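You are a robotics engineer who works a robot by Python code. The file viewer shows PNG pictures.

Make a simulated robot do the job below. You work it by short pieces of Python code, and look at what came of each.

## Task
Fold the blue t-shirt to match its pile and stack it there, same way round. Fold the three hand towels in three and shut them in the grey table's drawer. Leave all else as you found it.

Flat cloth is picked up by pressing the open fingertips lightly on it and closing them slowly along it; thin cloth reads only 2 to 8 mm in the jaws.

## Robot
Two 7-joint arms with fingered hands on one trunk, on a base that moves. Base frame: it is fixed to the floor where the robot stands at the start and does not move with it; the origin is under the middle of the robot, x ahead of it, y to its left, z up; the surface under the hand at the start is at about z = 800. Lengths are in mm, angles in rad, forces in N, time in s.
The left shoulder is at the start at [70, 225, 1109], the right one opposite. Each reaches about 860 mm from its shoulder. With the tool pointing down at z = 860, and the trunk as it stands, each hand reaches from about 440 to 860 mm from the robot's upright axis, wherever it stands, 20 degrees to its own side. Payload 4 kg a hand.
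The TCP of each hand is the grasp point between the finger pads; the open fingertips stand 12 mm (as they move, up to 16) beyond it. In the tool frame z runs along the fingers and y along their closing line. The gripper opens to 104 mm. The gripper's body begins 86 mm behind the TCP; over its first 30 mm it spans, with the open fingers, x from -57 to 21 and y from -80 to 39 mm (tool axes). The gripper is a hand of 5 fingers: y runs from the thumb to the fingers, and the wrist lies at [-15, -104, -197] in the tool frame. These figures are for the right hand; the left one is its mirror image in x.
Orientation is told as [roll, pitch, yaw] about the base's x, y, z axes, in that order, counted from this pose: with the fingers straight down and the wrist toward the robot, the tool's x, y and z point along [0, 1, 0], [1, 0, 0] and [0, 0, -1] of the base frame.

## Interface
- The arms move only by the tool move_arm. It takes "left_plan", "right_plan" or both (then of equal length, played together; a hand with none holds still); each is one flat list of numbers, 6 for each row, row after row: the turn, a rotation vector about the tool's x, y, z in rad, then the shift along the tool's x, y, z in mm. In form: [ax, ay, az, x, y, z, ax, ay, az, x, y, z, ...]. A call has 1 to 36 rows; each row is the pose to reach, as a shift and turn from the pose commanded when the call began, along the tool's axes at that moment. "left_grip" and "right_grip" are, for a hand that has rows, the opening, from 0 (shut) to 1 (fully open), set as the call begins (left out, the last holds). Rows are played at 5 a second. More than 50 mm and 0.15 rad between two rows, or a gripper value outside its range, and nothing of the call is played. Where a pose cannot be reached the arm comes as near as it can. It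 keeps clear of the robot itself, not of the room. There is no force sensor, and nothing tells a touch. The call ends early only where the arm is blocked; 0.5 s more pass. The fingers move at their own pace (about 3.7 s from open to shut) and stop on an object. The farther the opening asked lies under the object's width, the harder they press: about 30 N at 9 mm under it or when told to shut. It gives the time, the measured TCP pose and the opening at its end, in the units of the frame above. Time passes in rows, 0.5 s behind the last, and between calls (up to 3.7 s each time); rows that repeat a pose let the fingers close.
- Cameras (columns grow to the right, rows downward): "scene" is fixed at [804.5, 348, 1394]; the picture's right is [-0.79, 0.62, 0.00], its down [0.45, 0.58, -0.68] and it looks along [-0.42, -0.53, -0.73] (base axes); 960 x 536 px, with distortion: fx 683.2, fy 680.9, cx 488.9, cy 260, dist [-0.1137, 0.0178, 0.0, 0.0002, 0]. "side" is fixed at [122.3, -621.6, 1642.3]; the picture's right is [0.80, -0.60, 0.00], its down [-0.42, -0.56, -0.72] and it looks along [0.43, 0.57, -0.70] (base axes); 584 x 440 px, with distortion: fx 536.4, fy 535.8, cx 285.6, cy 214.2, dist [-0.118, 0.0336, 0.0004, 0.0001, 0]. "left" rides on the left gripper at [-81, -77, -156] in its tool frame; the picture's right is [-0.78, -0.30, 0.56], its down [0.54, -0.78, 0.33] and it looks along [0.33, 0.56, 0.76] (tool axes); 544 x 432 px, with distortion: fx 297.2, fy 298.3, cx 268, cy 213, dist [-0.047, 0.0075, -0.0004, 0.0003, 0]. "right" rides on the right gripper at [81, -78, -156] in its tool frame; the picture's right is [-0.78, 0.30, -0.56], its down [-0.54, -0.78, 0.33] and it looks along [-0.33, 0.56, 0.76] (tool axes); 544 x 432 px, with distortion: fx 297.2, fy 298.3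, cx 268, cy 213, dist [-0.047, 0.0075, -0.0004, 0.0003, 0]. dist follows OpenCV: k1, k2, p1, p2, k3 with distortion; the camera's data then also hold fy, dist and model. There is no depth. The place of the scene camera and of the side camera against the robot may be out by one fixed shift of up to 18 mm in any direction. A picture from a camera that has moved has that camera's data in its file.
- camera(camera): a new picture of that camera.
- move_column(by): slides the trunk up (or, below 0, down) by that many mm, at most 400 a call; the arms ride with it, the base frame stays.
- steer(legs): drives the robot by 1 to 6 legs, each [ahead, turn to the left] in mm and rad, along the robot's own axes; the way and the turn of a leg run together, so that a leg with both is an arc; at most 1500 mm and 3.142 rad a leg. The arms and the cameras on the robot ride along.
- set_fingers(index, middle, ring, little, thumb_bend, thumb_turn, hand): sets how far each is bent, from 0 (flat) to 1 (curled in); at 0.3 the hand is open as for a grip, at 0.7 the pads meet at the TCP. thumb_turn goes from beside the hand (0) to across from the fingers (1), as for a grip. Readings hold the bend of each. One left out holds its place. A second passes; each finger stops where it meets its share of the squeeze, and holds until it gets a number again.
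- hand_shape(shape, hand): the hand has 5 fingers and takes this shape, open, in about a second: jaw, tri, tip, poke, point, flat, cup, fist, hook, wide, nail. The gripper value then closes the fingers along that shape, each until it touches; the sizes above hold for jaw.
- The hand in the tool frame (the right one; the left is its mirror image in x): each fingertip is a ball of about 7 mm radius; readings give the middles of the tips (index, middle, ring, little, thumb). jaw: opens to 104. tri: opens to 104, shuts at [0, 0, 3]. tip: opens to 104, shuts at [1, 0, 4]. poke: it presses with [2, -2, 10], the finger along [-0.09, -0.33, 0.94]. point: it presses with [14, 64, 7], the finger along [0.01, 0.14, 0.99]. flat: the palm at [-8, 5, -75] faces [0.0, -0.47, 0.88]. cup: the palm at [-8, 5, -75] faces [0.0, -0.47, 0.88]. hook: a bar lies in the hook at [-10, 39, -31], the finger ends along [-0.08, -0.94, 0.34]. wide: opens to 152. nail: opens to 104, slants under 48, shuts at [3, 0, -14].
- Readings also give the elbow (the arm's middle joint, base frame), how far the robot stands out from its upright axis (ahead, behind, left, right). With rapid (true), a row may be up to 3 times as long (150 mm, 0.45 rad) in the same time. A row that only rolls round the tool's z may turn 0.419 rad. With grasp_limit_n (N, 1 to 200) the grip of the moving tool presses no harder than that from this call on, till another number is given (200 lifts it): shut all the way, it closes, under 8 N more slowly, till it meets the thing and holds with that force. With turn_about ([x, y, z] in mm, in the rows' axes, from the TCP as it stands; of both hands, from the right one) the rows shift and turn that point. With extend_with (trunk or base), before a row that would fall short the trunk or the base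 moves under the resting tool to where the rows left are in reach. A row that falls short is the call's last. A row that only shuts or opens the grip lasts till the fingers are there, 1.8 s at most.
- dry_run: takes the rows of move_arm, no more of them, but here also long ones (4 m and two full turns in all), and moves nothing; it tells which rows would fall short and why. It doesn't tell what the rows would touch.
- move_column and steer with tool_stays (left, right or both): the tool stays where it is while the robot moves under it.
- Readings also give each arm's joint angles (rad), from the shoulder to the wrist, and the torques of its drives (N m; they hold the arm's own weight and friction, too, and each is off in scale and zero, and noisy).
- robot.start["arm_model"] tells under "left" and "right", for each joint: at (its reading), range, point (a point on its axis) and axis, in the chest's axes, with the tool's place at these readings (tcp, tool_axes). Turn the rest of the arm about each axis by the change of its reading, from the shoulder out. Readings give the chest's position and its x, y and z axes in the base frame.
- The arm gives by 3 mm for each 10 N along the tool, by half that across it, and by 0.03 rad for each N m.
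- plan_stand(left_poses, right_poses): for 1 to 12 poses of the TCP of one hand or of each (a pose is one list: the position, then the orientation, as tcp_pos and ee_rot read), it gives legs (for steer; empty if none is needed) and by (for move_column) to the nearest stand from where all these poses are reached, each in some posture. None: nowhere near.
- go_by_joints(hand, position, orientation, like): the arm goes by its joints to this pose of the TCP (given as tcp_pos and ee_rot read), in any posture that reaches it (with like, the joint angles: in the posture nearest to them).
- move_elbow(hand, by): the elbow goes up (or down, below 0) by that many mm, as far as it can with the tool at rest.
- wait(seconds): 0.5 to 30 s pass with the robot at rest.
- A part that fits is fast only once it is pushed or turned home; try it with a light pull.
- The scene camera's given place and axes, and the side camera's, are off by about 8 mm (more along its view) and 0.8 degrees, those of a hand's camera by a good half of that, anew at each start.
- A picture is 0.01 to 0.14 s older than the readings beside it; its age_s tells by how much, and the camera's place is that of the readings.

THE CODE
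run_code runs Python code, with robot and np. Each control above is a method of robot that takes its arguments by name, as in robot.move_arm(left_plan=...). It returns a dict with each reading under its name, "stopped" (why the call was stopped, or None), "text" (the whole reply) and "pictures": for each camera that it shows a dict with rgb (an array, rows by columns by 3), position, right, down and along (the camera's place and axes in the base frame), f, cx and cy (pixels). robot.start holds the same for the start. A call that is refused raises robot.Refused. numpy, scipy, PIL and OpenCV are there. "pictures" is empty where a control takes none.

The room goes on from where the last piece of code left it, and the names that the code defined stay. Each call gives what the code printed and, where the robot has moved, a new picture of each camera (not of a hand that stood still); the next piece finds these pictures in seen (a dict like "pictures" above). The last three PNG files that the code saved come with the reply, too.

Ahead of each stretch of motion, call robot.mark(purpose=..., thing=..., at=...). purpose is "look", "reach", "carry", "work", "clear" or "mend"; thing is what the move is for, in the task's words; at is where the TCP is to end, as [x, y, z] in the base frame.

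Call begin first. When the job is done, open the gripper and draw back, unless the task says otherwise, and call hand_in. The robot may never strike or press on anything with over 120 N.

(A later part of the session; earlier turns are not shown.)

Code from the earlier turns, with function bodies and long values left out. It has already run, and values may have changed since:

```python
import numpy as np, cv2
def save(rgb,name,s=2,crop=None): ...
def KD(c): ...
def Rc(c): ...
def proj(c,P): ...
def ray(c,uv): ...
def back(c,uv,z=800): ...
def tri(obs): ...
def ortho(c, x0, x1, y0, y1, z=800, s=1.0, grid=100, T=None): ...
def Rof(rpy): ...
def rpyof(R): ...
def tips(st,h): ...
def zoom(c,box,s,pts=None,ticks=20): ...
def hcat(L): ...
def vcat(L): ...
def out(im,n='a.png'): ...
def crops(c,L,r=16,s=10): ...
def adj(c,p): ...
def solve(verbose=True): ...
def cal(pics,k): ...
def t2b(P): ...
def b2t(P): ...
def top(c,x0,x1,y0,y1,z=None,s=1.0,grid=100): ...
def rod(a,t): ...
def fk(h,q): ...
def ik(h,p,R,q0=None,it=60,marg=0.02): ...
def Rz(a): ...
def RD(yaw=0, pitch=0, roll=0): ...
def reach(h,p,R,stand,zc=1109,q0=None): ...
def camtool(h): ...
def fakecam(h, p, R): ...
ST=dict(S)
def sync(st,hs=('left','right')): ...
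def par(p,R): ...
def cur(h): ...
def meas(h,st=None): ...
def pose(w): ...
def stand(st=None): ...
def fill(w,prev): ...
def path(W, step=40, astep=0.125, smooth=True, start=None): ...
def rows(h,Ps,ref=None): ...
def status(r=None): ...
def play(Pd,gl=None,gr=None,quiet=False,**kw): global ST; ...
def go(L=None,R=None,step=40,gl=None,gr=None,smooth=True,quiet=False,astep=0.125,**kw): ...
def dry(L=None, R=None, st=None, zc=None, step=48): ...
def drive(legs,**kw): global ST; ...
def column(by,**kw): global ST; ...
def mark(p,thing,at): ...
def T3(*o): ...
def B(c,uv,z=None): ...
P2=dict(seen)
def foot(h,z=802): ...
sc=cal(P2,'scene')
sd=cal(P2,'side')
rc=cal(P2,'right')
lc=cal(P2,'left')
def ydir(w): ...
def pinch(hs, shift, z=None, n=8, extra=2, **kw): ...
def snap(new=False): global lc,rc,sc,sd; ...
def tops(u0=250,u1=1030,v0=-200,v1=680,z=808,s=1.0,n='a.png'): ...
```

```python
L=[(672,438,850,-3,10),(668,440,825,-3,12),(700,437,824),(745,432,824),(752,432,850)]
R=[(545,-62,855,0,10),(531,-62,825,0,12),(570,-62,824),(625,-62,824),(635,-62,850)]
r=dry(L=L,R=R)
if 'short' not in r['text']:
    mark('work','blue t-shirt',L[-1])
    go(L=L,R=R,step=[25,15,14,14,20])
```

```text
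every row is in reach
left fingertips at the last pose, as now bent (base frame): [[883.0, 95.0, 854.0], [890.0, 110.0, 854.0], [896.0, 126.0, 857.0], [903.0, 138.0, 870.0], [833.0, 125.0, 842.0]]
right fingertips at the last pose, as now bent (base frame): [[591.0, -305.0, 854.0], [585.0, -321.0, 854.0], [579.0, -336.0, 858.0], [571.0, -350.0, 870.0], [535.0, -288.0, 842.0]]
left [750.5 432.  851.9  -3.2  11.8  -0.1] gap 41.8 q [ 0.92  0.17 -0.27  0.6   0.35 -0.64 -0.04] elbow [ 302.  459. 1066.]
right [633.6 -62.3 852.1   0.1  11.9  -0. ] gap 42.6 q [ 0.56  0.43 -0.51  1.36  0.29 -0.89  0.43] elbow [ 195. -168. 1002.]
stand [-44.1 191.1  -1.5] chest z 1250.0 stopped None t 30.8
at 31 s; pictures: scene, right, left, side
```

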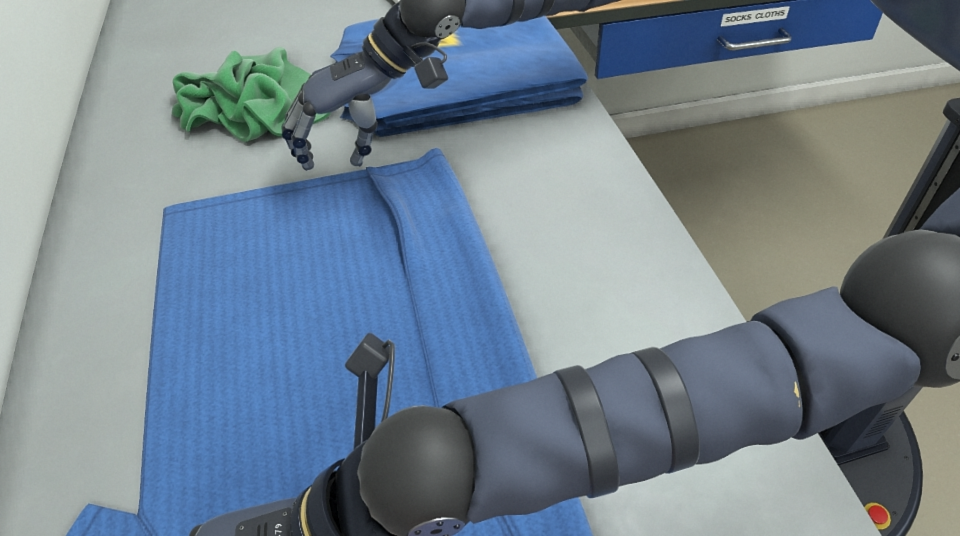

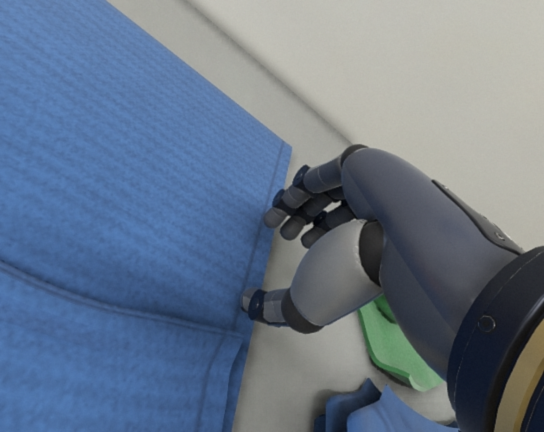

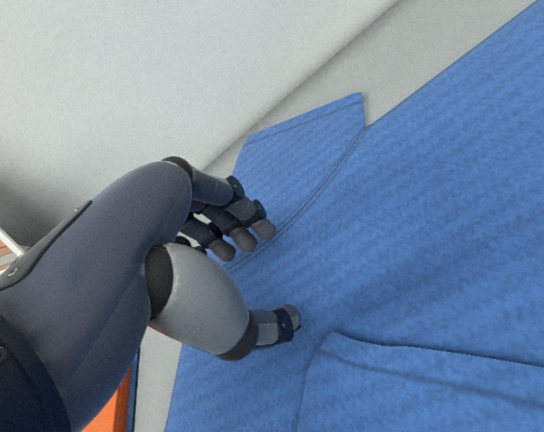

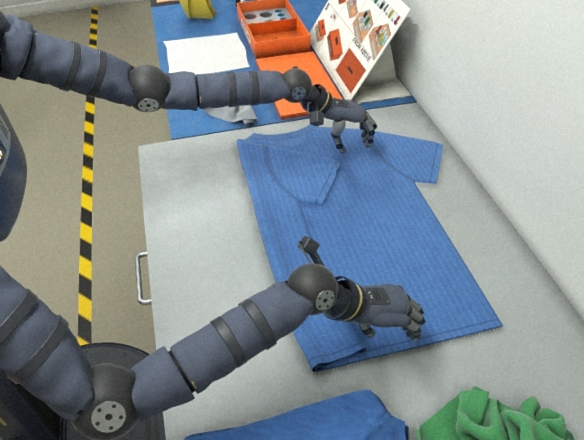

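```python
snap(); status()
tops()
print('crease',B(sc,[(440,150),(475,225),(522,338),(591,535)],812),B(sd,[(238,141),(259,225),(272,275),(314,372)],812))
# base disc and column, from the scene picture at this stand
c2=cal(P2,'scene'); s2=cal(P2,'side')
print('estop'); T3((c2,(877,514)),(s2,(58,367)))
for z in (200,250,300): print(z,B(c2,[(750,321),(921,460),(900,535),(790,326)],z).tolist())
def edge_planes(c,uvs):
    d=ray(c,uvs); n=np.cross(d[0],d[1]); n=b2t(n/np.linalg.norm(n)); return n,n@b2t(c['position'])
for z in (300,700,900): print(z,B(c2,[(812,365),(948,112)],z).tolist(),B(s2,[(0,262),(45,385)],z).tolist())
out(hcat([zoom(c2,(740,60,960,536),2),zoom(s2,(0,0,200,440),2.2)]),'b.png')
```

```text
left [750.5 432.  851.9  -3.2  11.8  -0.1] gap 41.8 q [ 0.92  0.17 -0.27  0.6   0.35 -0.64 -0.04] elbow [ 302.  459. 1066.]
right [633.6 -62.3 852.1   0.1  11.9  -0. ] gap 42.6 q [ 0.56  0.43 -0.51  1.36  0.29 -0.89  0.43] elbow [ 195. -168. 1002.]
stand [-44.1 191.1  -1.5] chest z 1250.0 stopped None t 30.8
crease [[493.3 -90.1 812. ]
 [483.8  61.4 812. ]
 [478.4 234.5 812. ]
 [482.2 445.6 812. ]] [[489.9 572.2 812. ]
 [478.9 267.6 812. ]
 [474.6 127.7 812. ]
 [495.1 -95.2 812. ]]
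estop
[-124.2  383.8  263. ] [0.6 0.6]
200 [[-157.3, -92.1, 200.0], [-315.0, 305.6, 200.0], [-184.0, 417.5, 200.0], [-236.4, -54.5, 200.0]]
250 [[-124.8, -61.7, 250.0], [-275.8, 319.2, 250.0], [-150.4, 426.3, 250.0], [-200.6, -25.7, 250.0]]
300 [[-92.2, -31.3, 300.0], [-236.6, 332.7, 300.0], [-116.7, 435.2, 300.0], [-164.7, 3.1, 300.0]]
300 [[-155.9, 98.2, 300.0], [-1036.0, -530.6, 300.0]] [[-326.6, 815.4, 300.0], [-145.5, 309.4, 300.0]]
700 [[127.9, 293.5, 700.0], [-426.4, -102.5, 700.0]] [[-123.7, 414.2, 700.0], [3.1, 60.0, 700.0]]
900 [[269.8, 391.1, 900.0], [-121.6, 111.5, 900.0]] [[-22.2, 213.6, 900.0], [77.4, -64.7, 900.0]]
at 31 s; pictures: a.png, b.png
```

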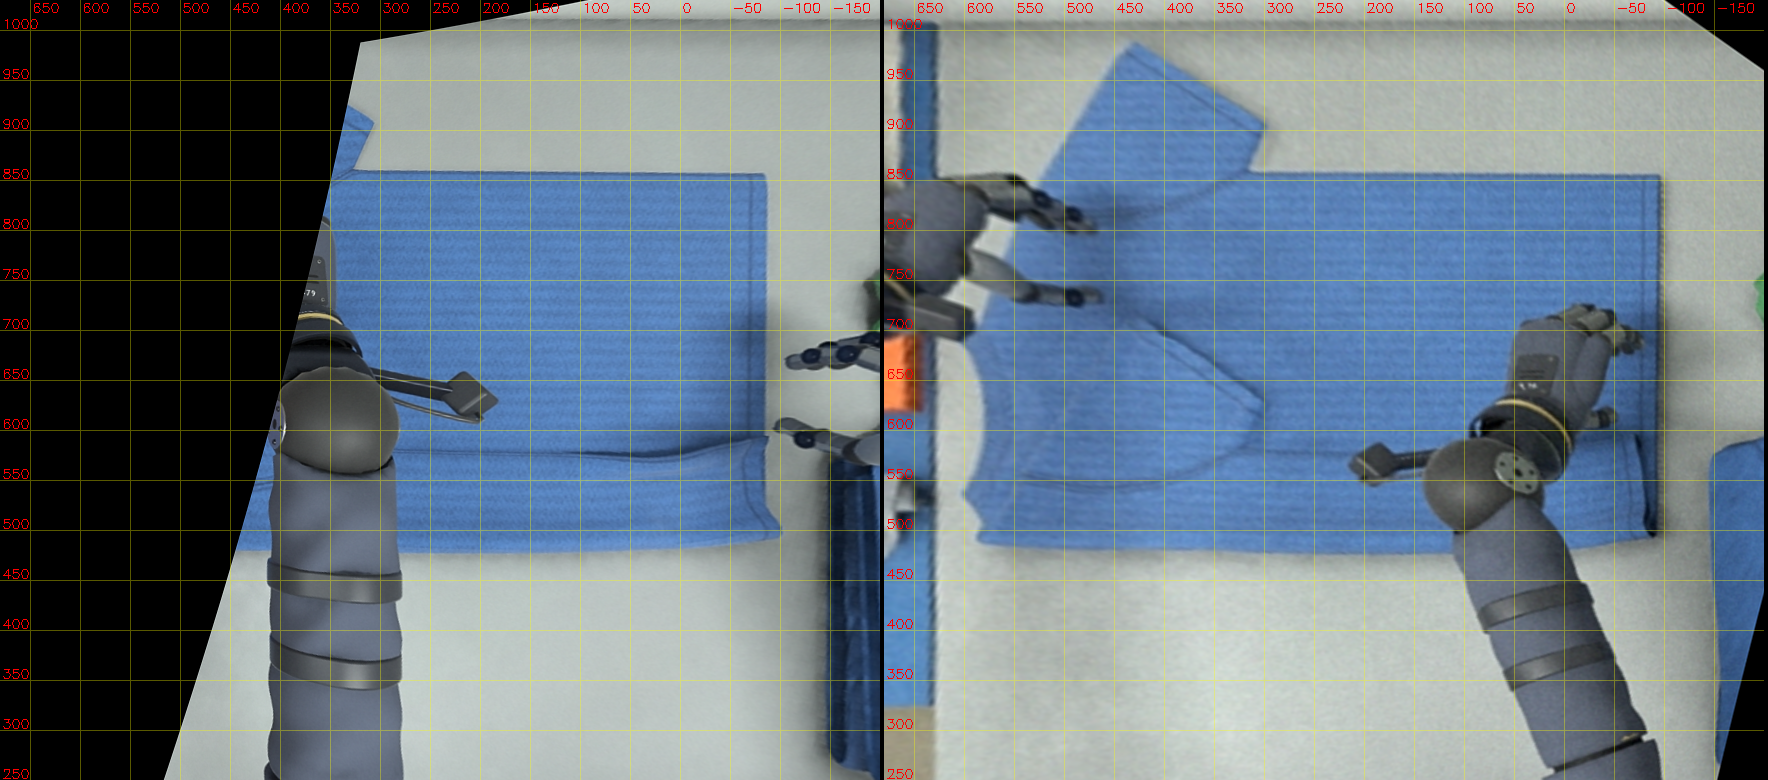

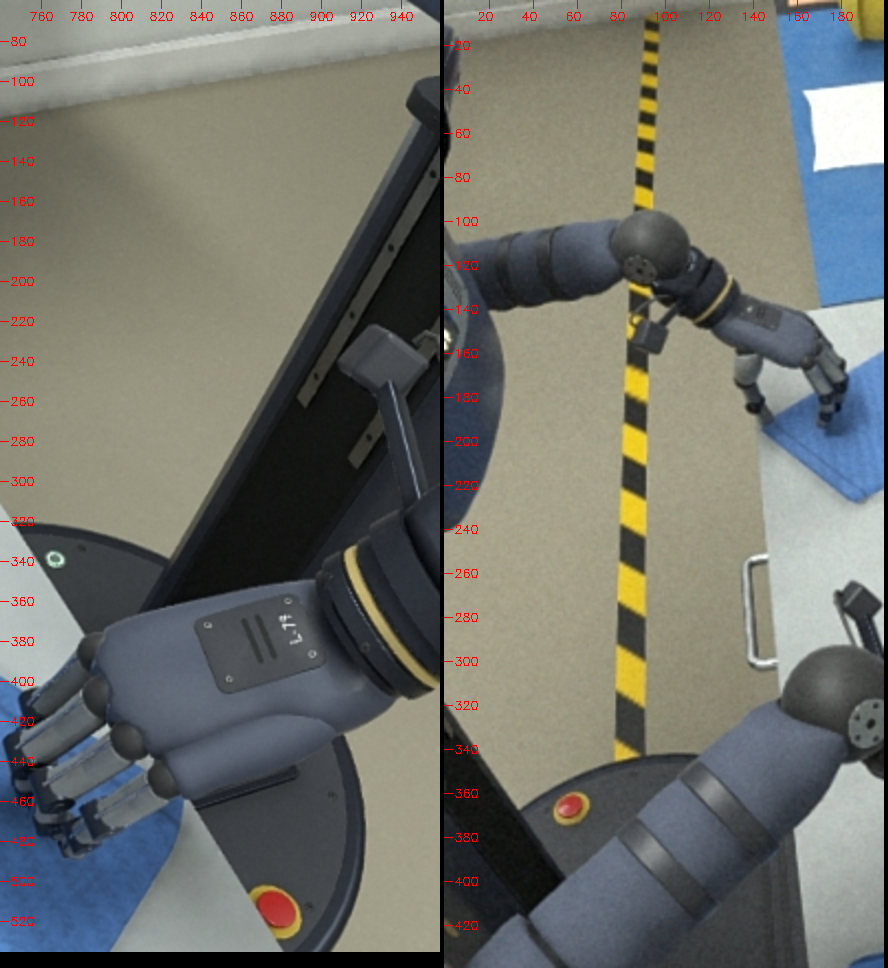

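```python
L=[(860,395,850,-8,4,0),(936,370,828,-10,-2,0)];R=[(858,-63,840,0,4,0),(846,-63,828,0,-2,0)]
r=dry(L=L+[(936,370,810),(757,370,970),(602,370,826)],R=R+[(846,-63,810),(757,-63,880),(694,-63,826)],st=(200,185,-1.5))
if 'short' not in r['text']:
    mark('reach','blue t-shirt',L[-1])
    drive([[243,0]],tool_stays='left')
    go(L=L,R=R,gl=0.3,gr=0.3,step=[30,20])
    print(ST['left_fingertips'],ST['right_fingertips'])
```

```text
every row is in reach
left fingertips at the last pose, as now bent (base frame): [[494.0, 191.0, 822.0], [503.0, 205.0, 822.0], [513.0, 220.0, 826.0], [523.0, 230.0, 838.0], [448.0, 228.0, 825.0]]
right fingertips at the last pose, as now bent (base frame): [[422.0, -229.0, 822.0], [415.0, -245.0, 822.0], [410.0, -260.0, 826.0], [405.0, -276.0, 838.0], [365.0, -212.0, 825.0]]
left [750.7 432.5 851.4  -3.   12.1   0. ] gap 41.8 q [ 0.07  0.38 -0.14  1.89  0.22 -1.04  0.24] elbow [317. 529. 945.]
right [876.7 -67.1 851.8   0.1  11.9  -0. ] gap 42.6 q [ 0.56  0.43 -0.51  1.36  0.29 -0.89  0.43] elbow [ 438. -173. 1002.]
stand [201.5 187.7  -1.3] chest z 1250.0 stopped None t 36.3
left [936.  369.7 827.8  -9.9  -2.3   0. ] gap 31.2 q [ 0.86  0.13 -0.34  0.74  0.35 -0.96 -0.03] elbow [ 536.  440. 1051.]
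right [846.  -63.  828.   -0.1  -2.   -0.2] gap 31.4 q [ 0.61  0.42 -0.54  1.31  0.4  -1.11  0.37] elbow [ 452. -168. 1009.]
stand [201.4 187.7  -1.3] chest z 1250.0 stopped None t 38.5
[[-5.3, 22.5, 4.0], [10.8, 22.9, 3.7], [28.4, 23.4, 0.8], [41.7, 26.1, -12.6], [-0.2, -22.5, 3.0]] [[5.8, 21.8, 3.6], [-11.5, 22.8, 3.3], [-27.0, 24.4, 0.2], [-43.3, 24.9, -12.4], [0.8, -22.5, 3.2]]
at 38 s; pictures: scene, right, left, side
```

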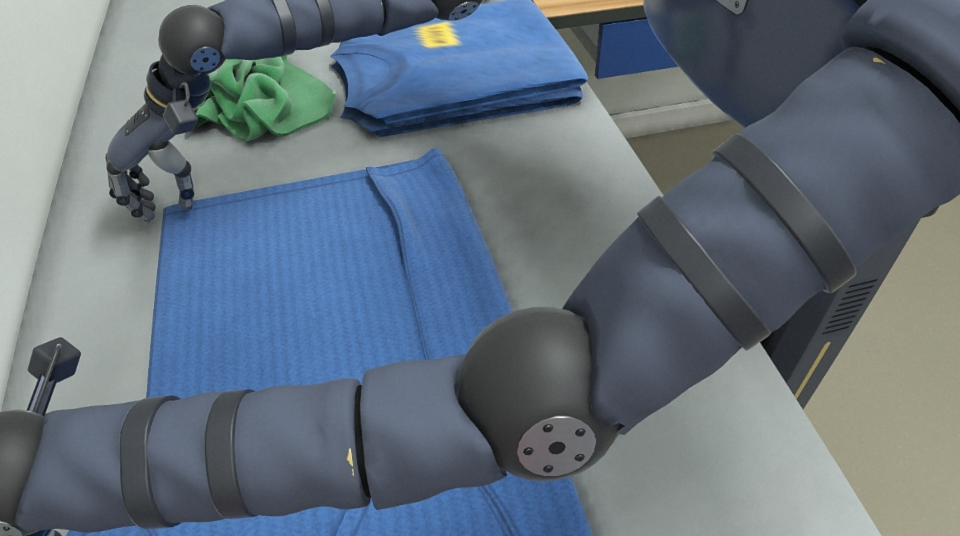

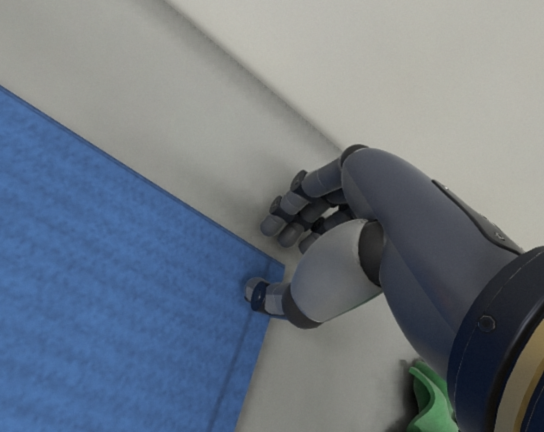

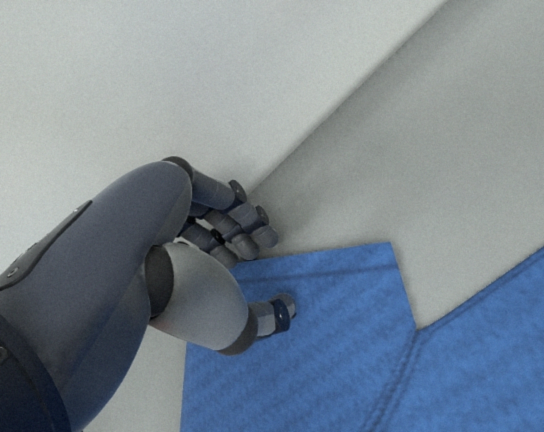

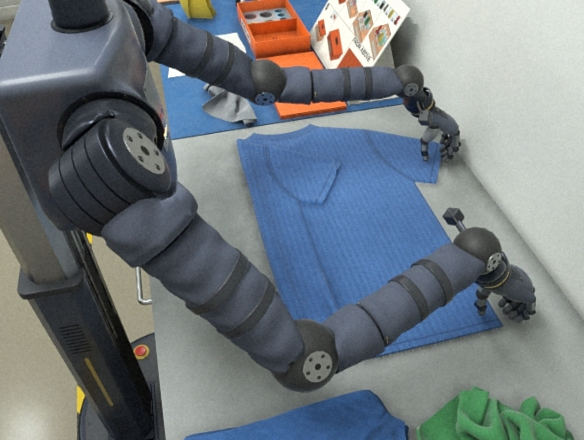

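```python
snap()
def foot(h,z=802):
    t=tips(ST,h); t[:,2]=z; return t
def topm(c,u0,u1,v0,v1,z=803,s=3,pts=None,grid=50):
    im=top(c,u0,u1,v0,v1,z=z,s=s,grid=grid)
    if pts is not None:
        for p in pts: cv2.circle(im,(int((v1-p[1])*s),int((u1-p[0])*s)),int(7*s),(255,0,0),1)
    return im
out(hcat([topm(lc,830,1030,270,490,pts=b2t(foot('left')),s=4),topm(rc,760,960,-150,50,pts=b2t(foot('right')),s=4)]))
```

```text
at 38 s; pictures: a.png
```

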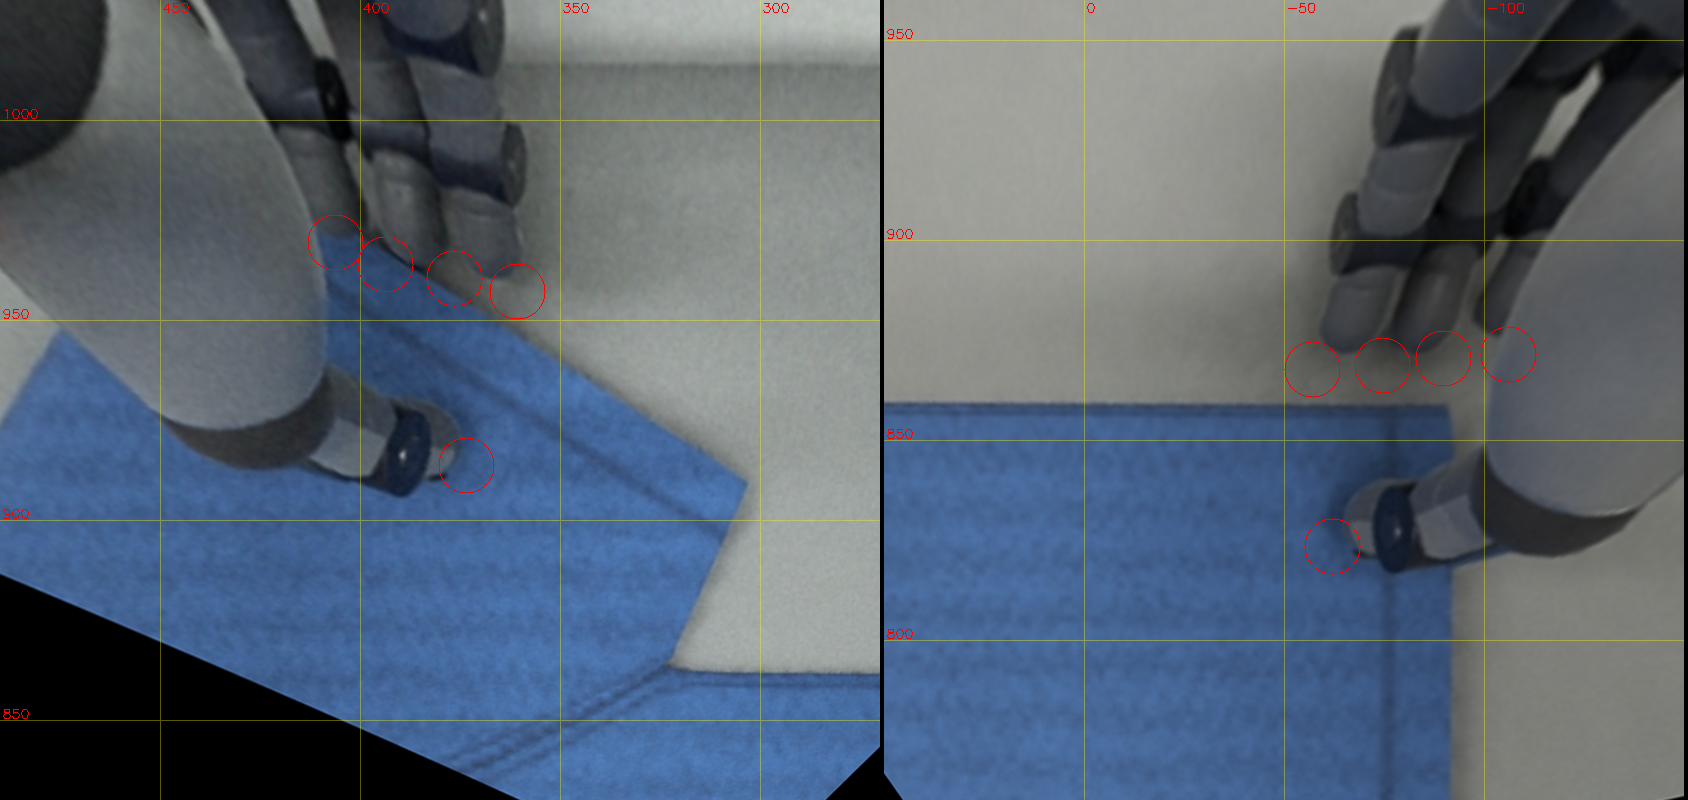

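```python
mark('reach','blue t-shirt',(936,370,809))
go(L=[(936,370,814),(936,370,809)],R=[(845,-64,814),(845,-64,809)],step=[10,4])
mark('work','blue t-shirt',(925,372,809))
pinch(['left','right'],-10,z=809.5,n=5,extra=2)
print(ST['left_fingertips'],ST['right_fingertips'])
```

```text
left [936.9 369.4 812.4  -9.9  -1.9   0. ] gap 31.2 q [ 0.87  0.11 -0.34  0.66  0.36 -0.89 -0.05] elbow [ 538.  436. 1054.]
right [846.1 -63.8 812.3  -0.1  -1.6  -0.1] gap 31.5 q [ 0.6   0.41 -0.54  1.26  0.4  -1.06  0.37] elbow [ 450. -165. 1006.]
stand [201.4 187.7  -1.2] chest z 1250.2 stopped None t 39.6
left [926.5 371.3 812.9  -9.9  -2.    0. ] gap 0.0 q [ 0.82  0.13 -0.34  0.76  0.35 -0.93 -0.03] elbow [ 527.  442. 1041.]
right [835.6 -62.7 813.   -0.1  -1.9   0.1] gap 0.0 q [ 0.57  0.42 -0.53  1.31  0.4  -1.08  0.38] elbow [ 442. -169. 1003.]
stand [201.5 187.7  -1.2] chest z 1250.0 stopped None t 41.5
[[-6.8, 4.2, 4.0], [11.0, 2.0, 4.8], [28.4, 0.0, 0.2], [42.3, 1.7, -12.5], [-0.5, -8.8, 4.2]] [[5.6, 3.8, 5.2], [-13.3, 1.0, 3.5], [-26.6, 0.1, 0.5], [-43.6, 1.8, -12.2], [-1.2, -9.0, 3.0]]
at 42 s; pictures: scene, right, left, side
```

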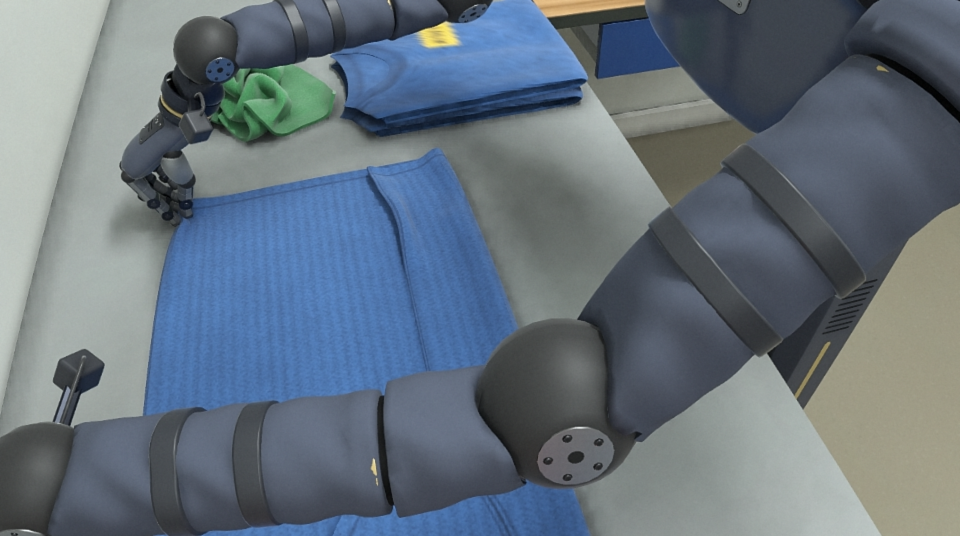

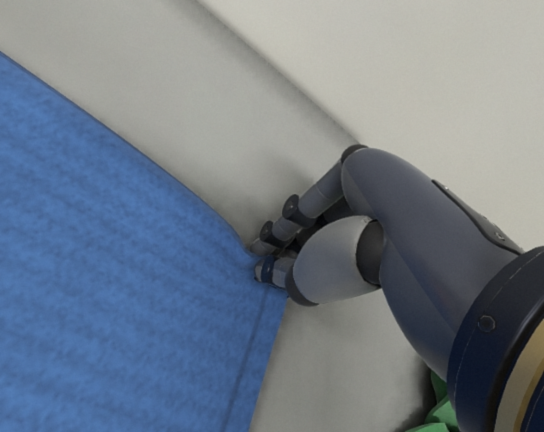

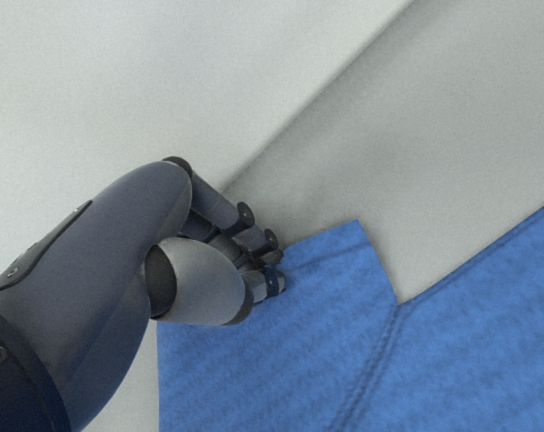

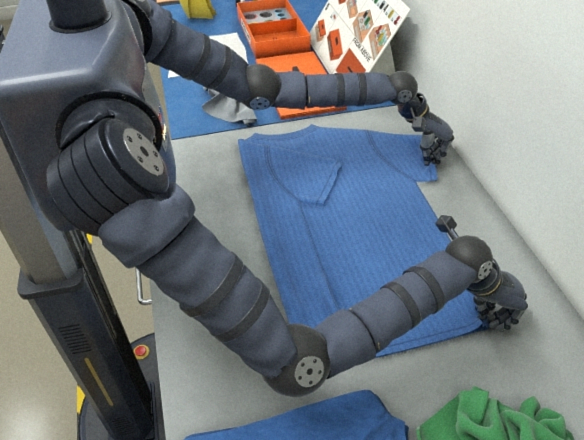

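```python
mark('work','blue t-shirt',(602,372,828))
go(L=[(908,372,862,-10,2),(845,372,930,-10,8),(757,372,965,-10,14)],R=[(826,-63,836,0,2),(795,-63,868,0,8),(752,-63,885,0,14)],step=24)
```

```text
left [757.1 372.2 964.7 -10.1  13.9  -0.1] gap 0.0 q [ 0.29  0.4  -0.24  2.08  0.3  -1.35  0.28] elbow [380. 533. 963.]
right [752.6 -63.  885.8  -0.2  13.9   0.2] gap 0.0 q [ 0.22  0.62 -0.42  1.94  0.2  -1.08  0.62] elbow [ 338. -226.  987.]
stand [201.4 187.7  -1.3] chest z 1250.3 stopped None t 45.6
at 46 s; pictures: scene, right, left, side
```

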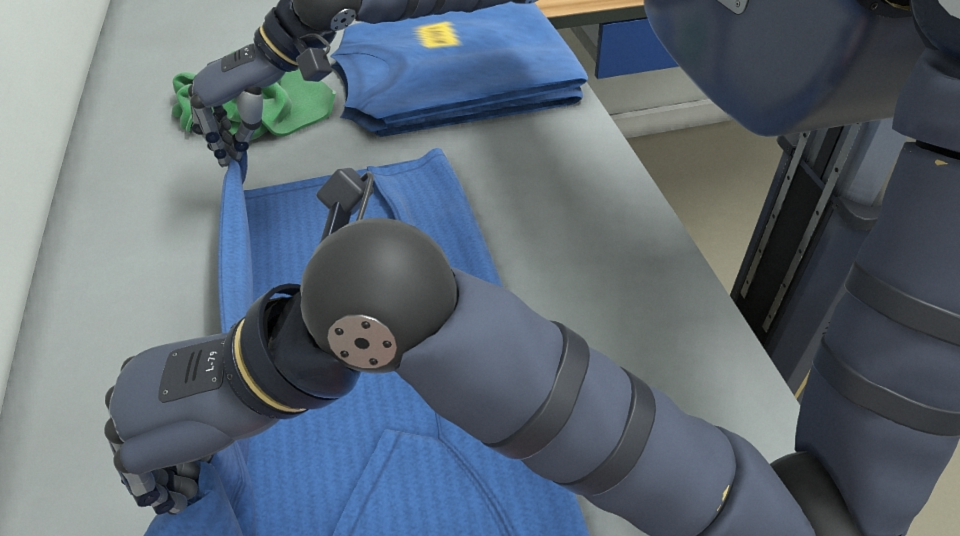

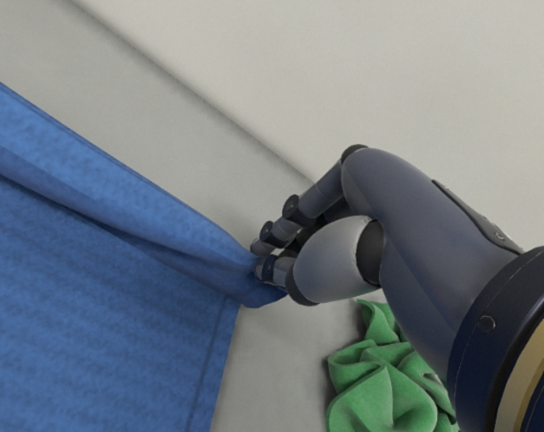

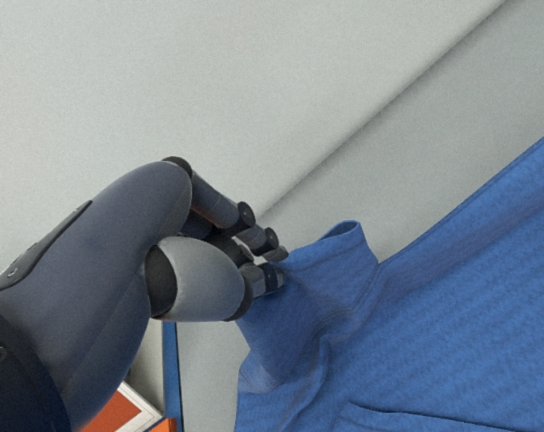

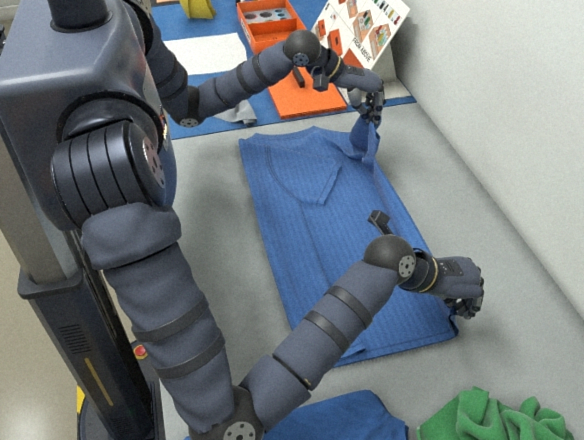

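```python
L=[(675,372,940,-10,18),(615,372,885,-10,22),(592,372,834,-10,25)];R=[(722,-63,874,0,18),(700,-63,852,0,22),(688,-63,826,0,25)]
r=dry(L=L,R=R)
if 'short' not in r['text']:
    go(L=L,R=R,step=24); snap(True); tops(400,900,-150,680,z=812,s=1.15)
```

```text
every row is in reach
left fingertips at the last pose, as now bent (base frame): [[693.0, 107.0, 832.0], [699.0, 127.0, 831.0], [704.0, 141.0, 834.0], [710.0, 156.0, 846.0], [687.0, 119.0, 830.0]]
right fingertips at the last pose, as now bent (base frame): [[619.0, -316.0, 824.0], [610.0, -334.0, 822.0], [602.0, -346.0, 825.0], [593.0, -360.0, 838.0], [606.0, -321.0, 820.0]]
left [591.4 372.2 834.  -10.   25.   -0. ] gap 0.0 q [-0.56  0.36 -0.17  2.23 -0.12 -0.56  0.36] elbow [127. 525. 977.]
right [688.  -62.8 826.6  -0.1  24.8   0.1] gap 0.0 q [-0.18  0.56 -0.32  2.   -0.22 -0.69  0.78] elbow [ 229. -208.  968.]
stand [201.4 187.7  -1.3] chest z 1250.3 stopped None t 53.7
at 54 s; pictures: scene, right, left, side, a.png
```

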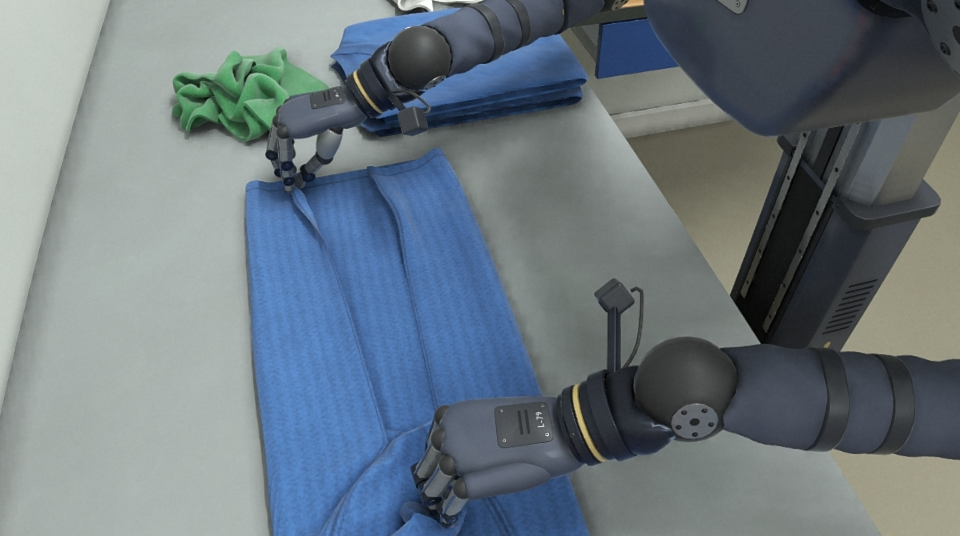

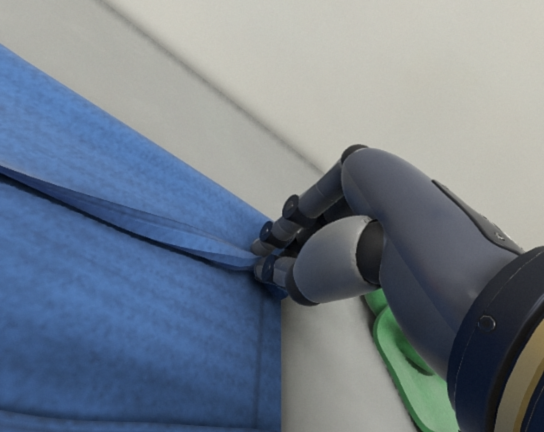

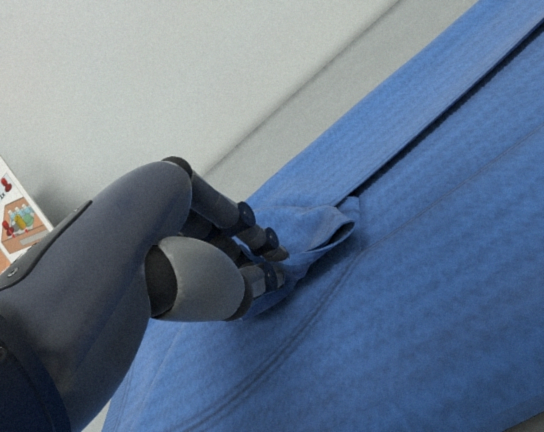

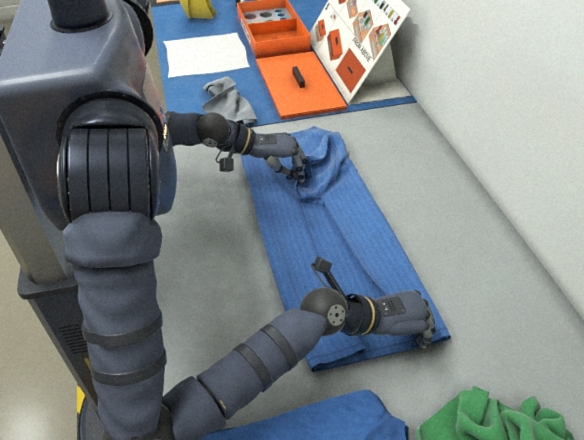

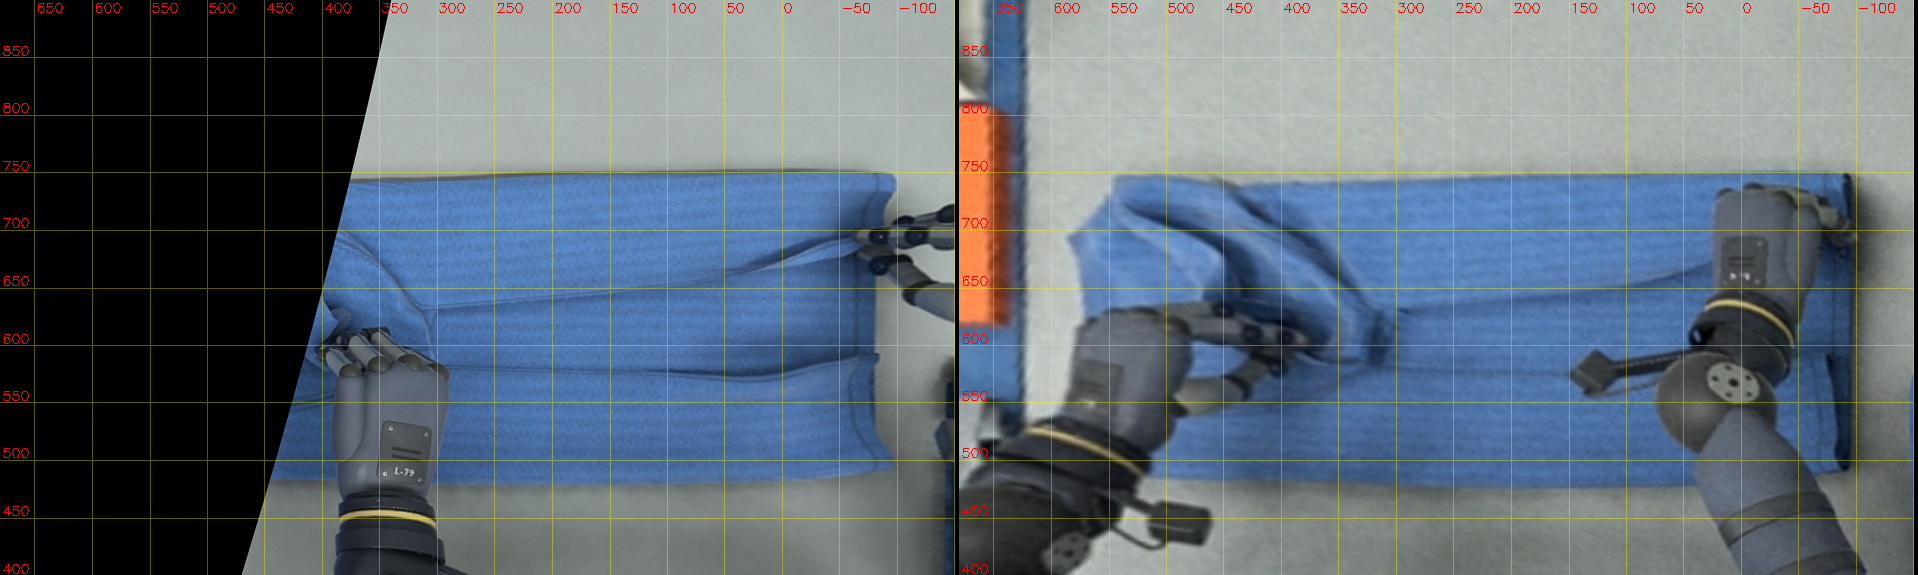

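```python
go(L=[(602,376,832,-10,20)],R=[(693,-63,824,0,20)],step=8,quiet=True)
mark('clear','blue t-shirt',(560,400,900))
go(L=[(598,376,833,-10,12),(580,378,834,-10,0),(555,385,846,-10,-4),(545,420,905,-10,0)],R=[(689,-63,823,0,10),(665,-63,822,0,-4),(618,-63,823,0,-8),(600,-63,860,0,0)],step=[5,10,14,25],gl=0.4,gr=0.3)
snap(True); tops(400,900,-150,680,z=812,s=1.15)
```

```text
left [547.3 416.1 897.3  -9.9  -0.7   0.1] gap 41.8 q [-0.36  0.58 -0.04  2.51  0.35 -1.4   0.35] elbow [197. 590. 984.]
right [600.6 -63.  860.1  -0.1  -0.1   0.1] gap 31.7 q [-0.1   0.79 -0.36  2.28  0.27 -1.28  0.73] elbow [ 255. -269. 1012.]
stand [201.5 187.8  -1.3] chest z 1250.2 stopped None t 58.4
at 58 s; pictures: scene, right, left, side, a.png
```

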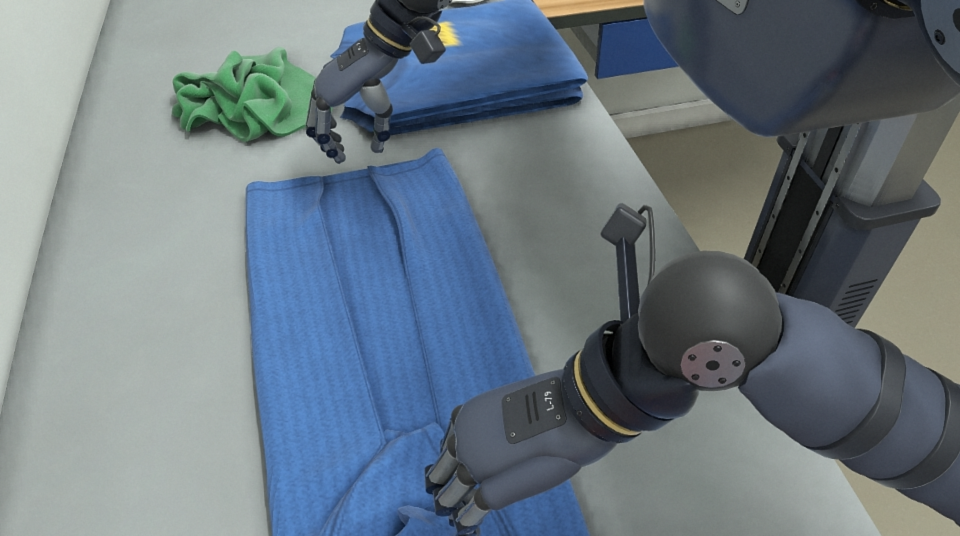

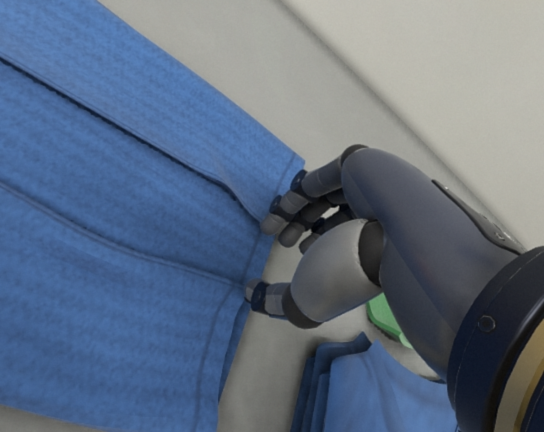

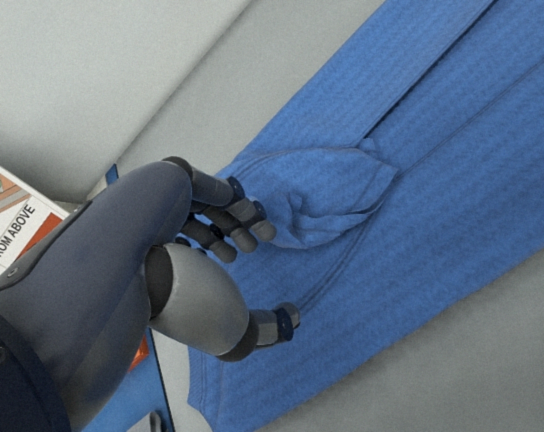

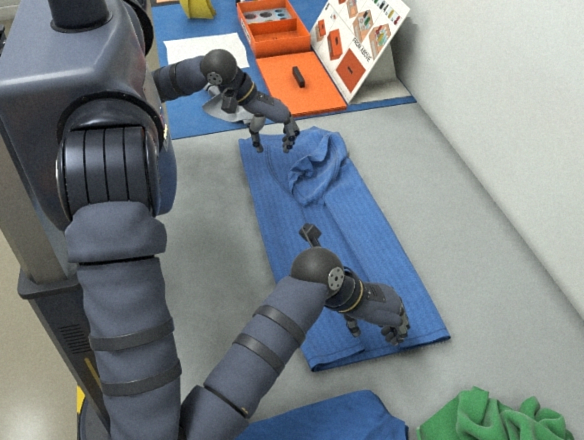

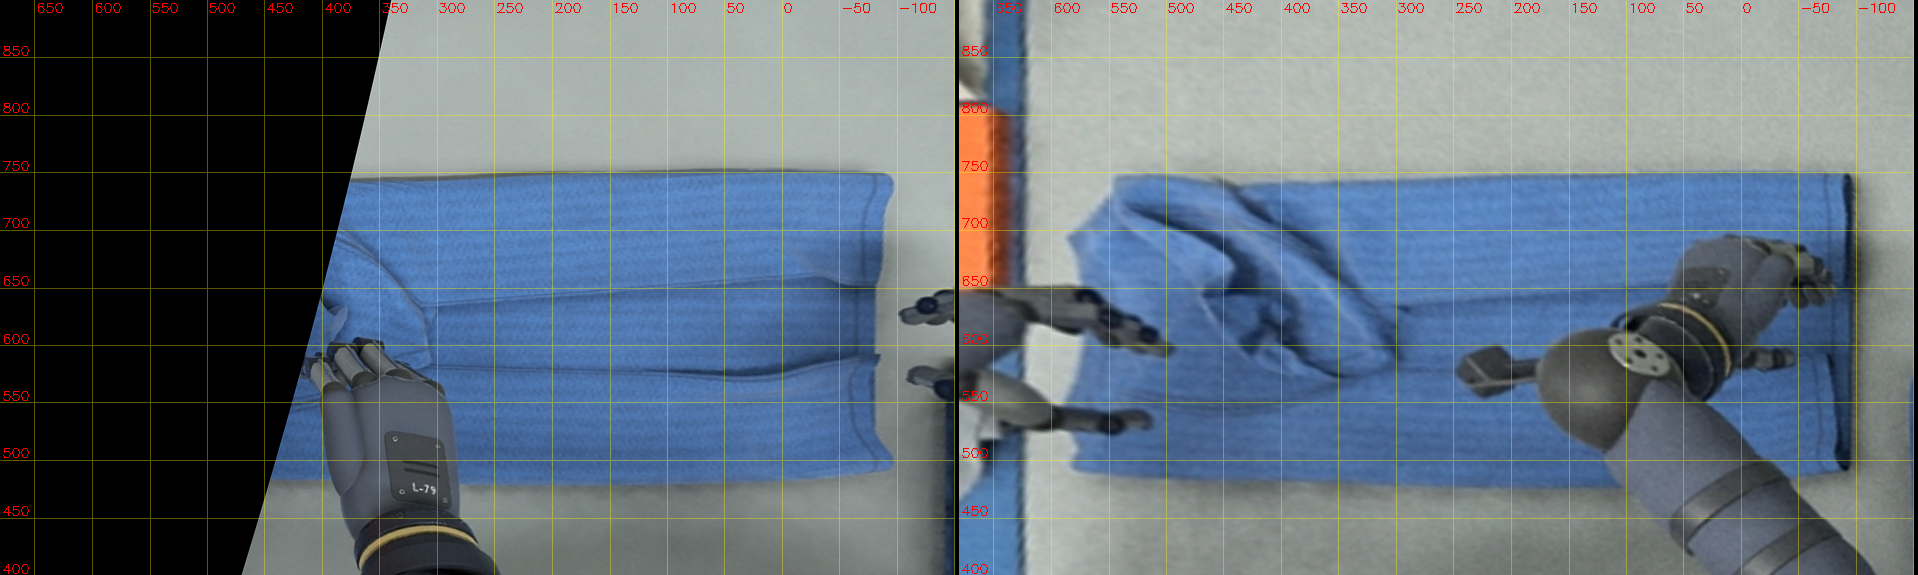

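```python
sync(ST,['left'])
def enh(im,g=1.8):
    m=im.reshape(-1,3).mean(0); return np.clip((im-m)*g+m,0,255).astype(np.uint8)
def zo(c,box,s,g=1.8,**k):
    d=dict(c); x0,y0,x1,y1=box; r=c['rgb'].copy(); r[y0:y1,x0:x1]=enh(r[y0:y1,x0:x1],g); d['rgb']=r; return zoom(d,box,s,**k)
out(zo(lc,(210,120,420,280),7,2.2),'a.png')
out(hcat([zo(sd,(270,115,370,215),9,ticks=10),zo(sc,(310,410,470,536),5.5)]),'b.png')
```

```text
at 58 s; pictures: a.png, b.png
```

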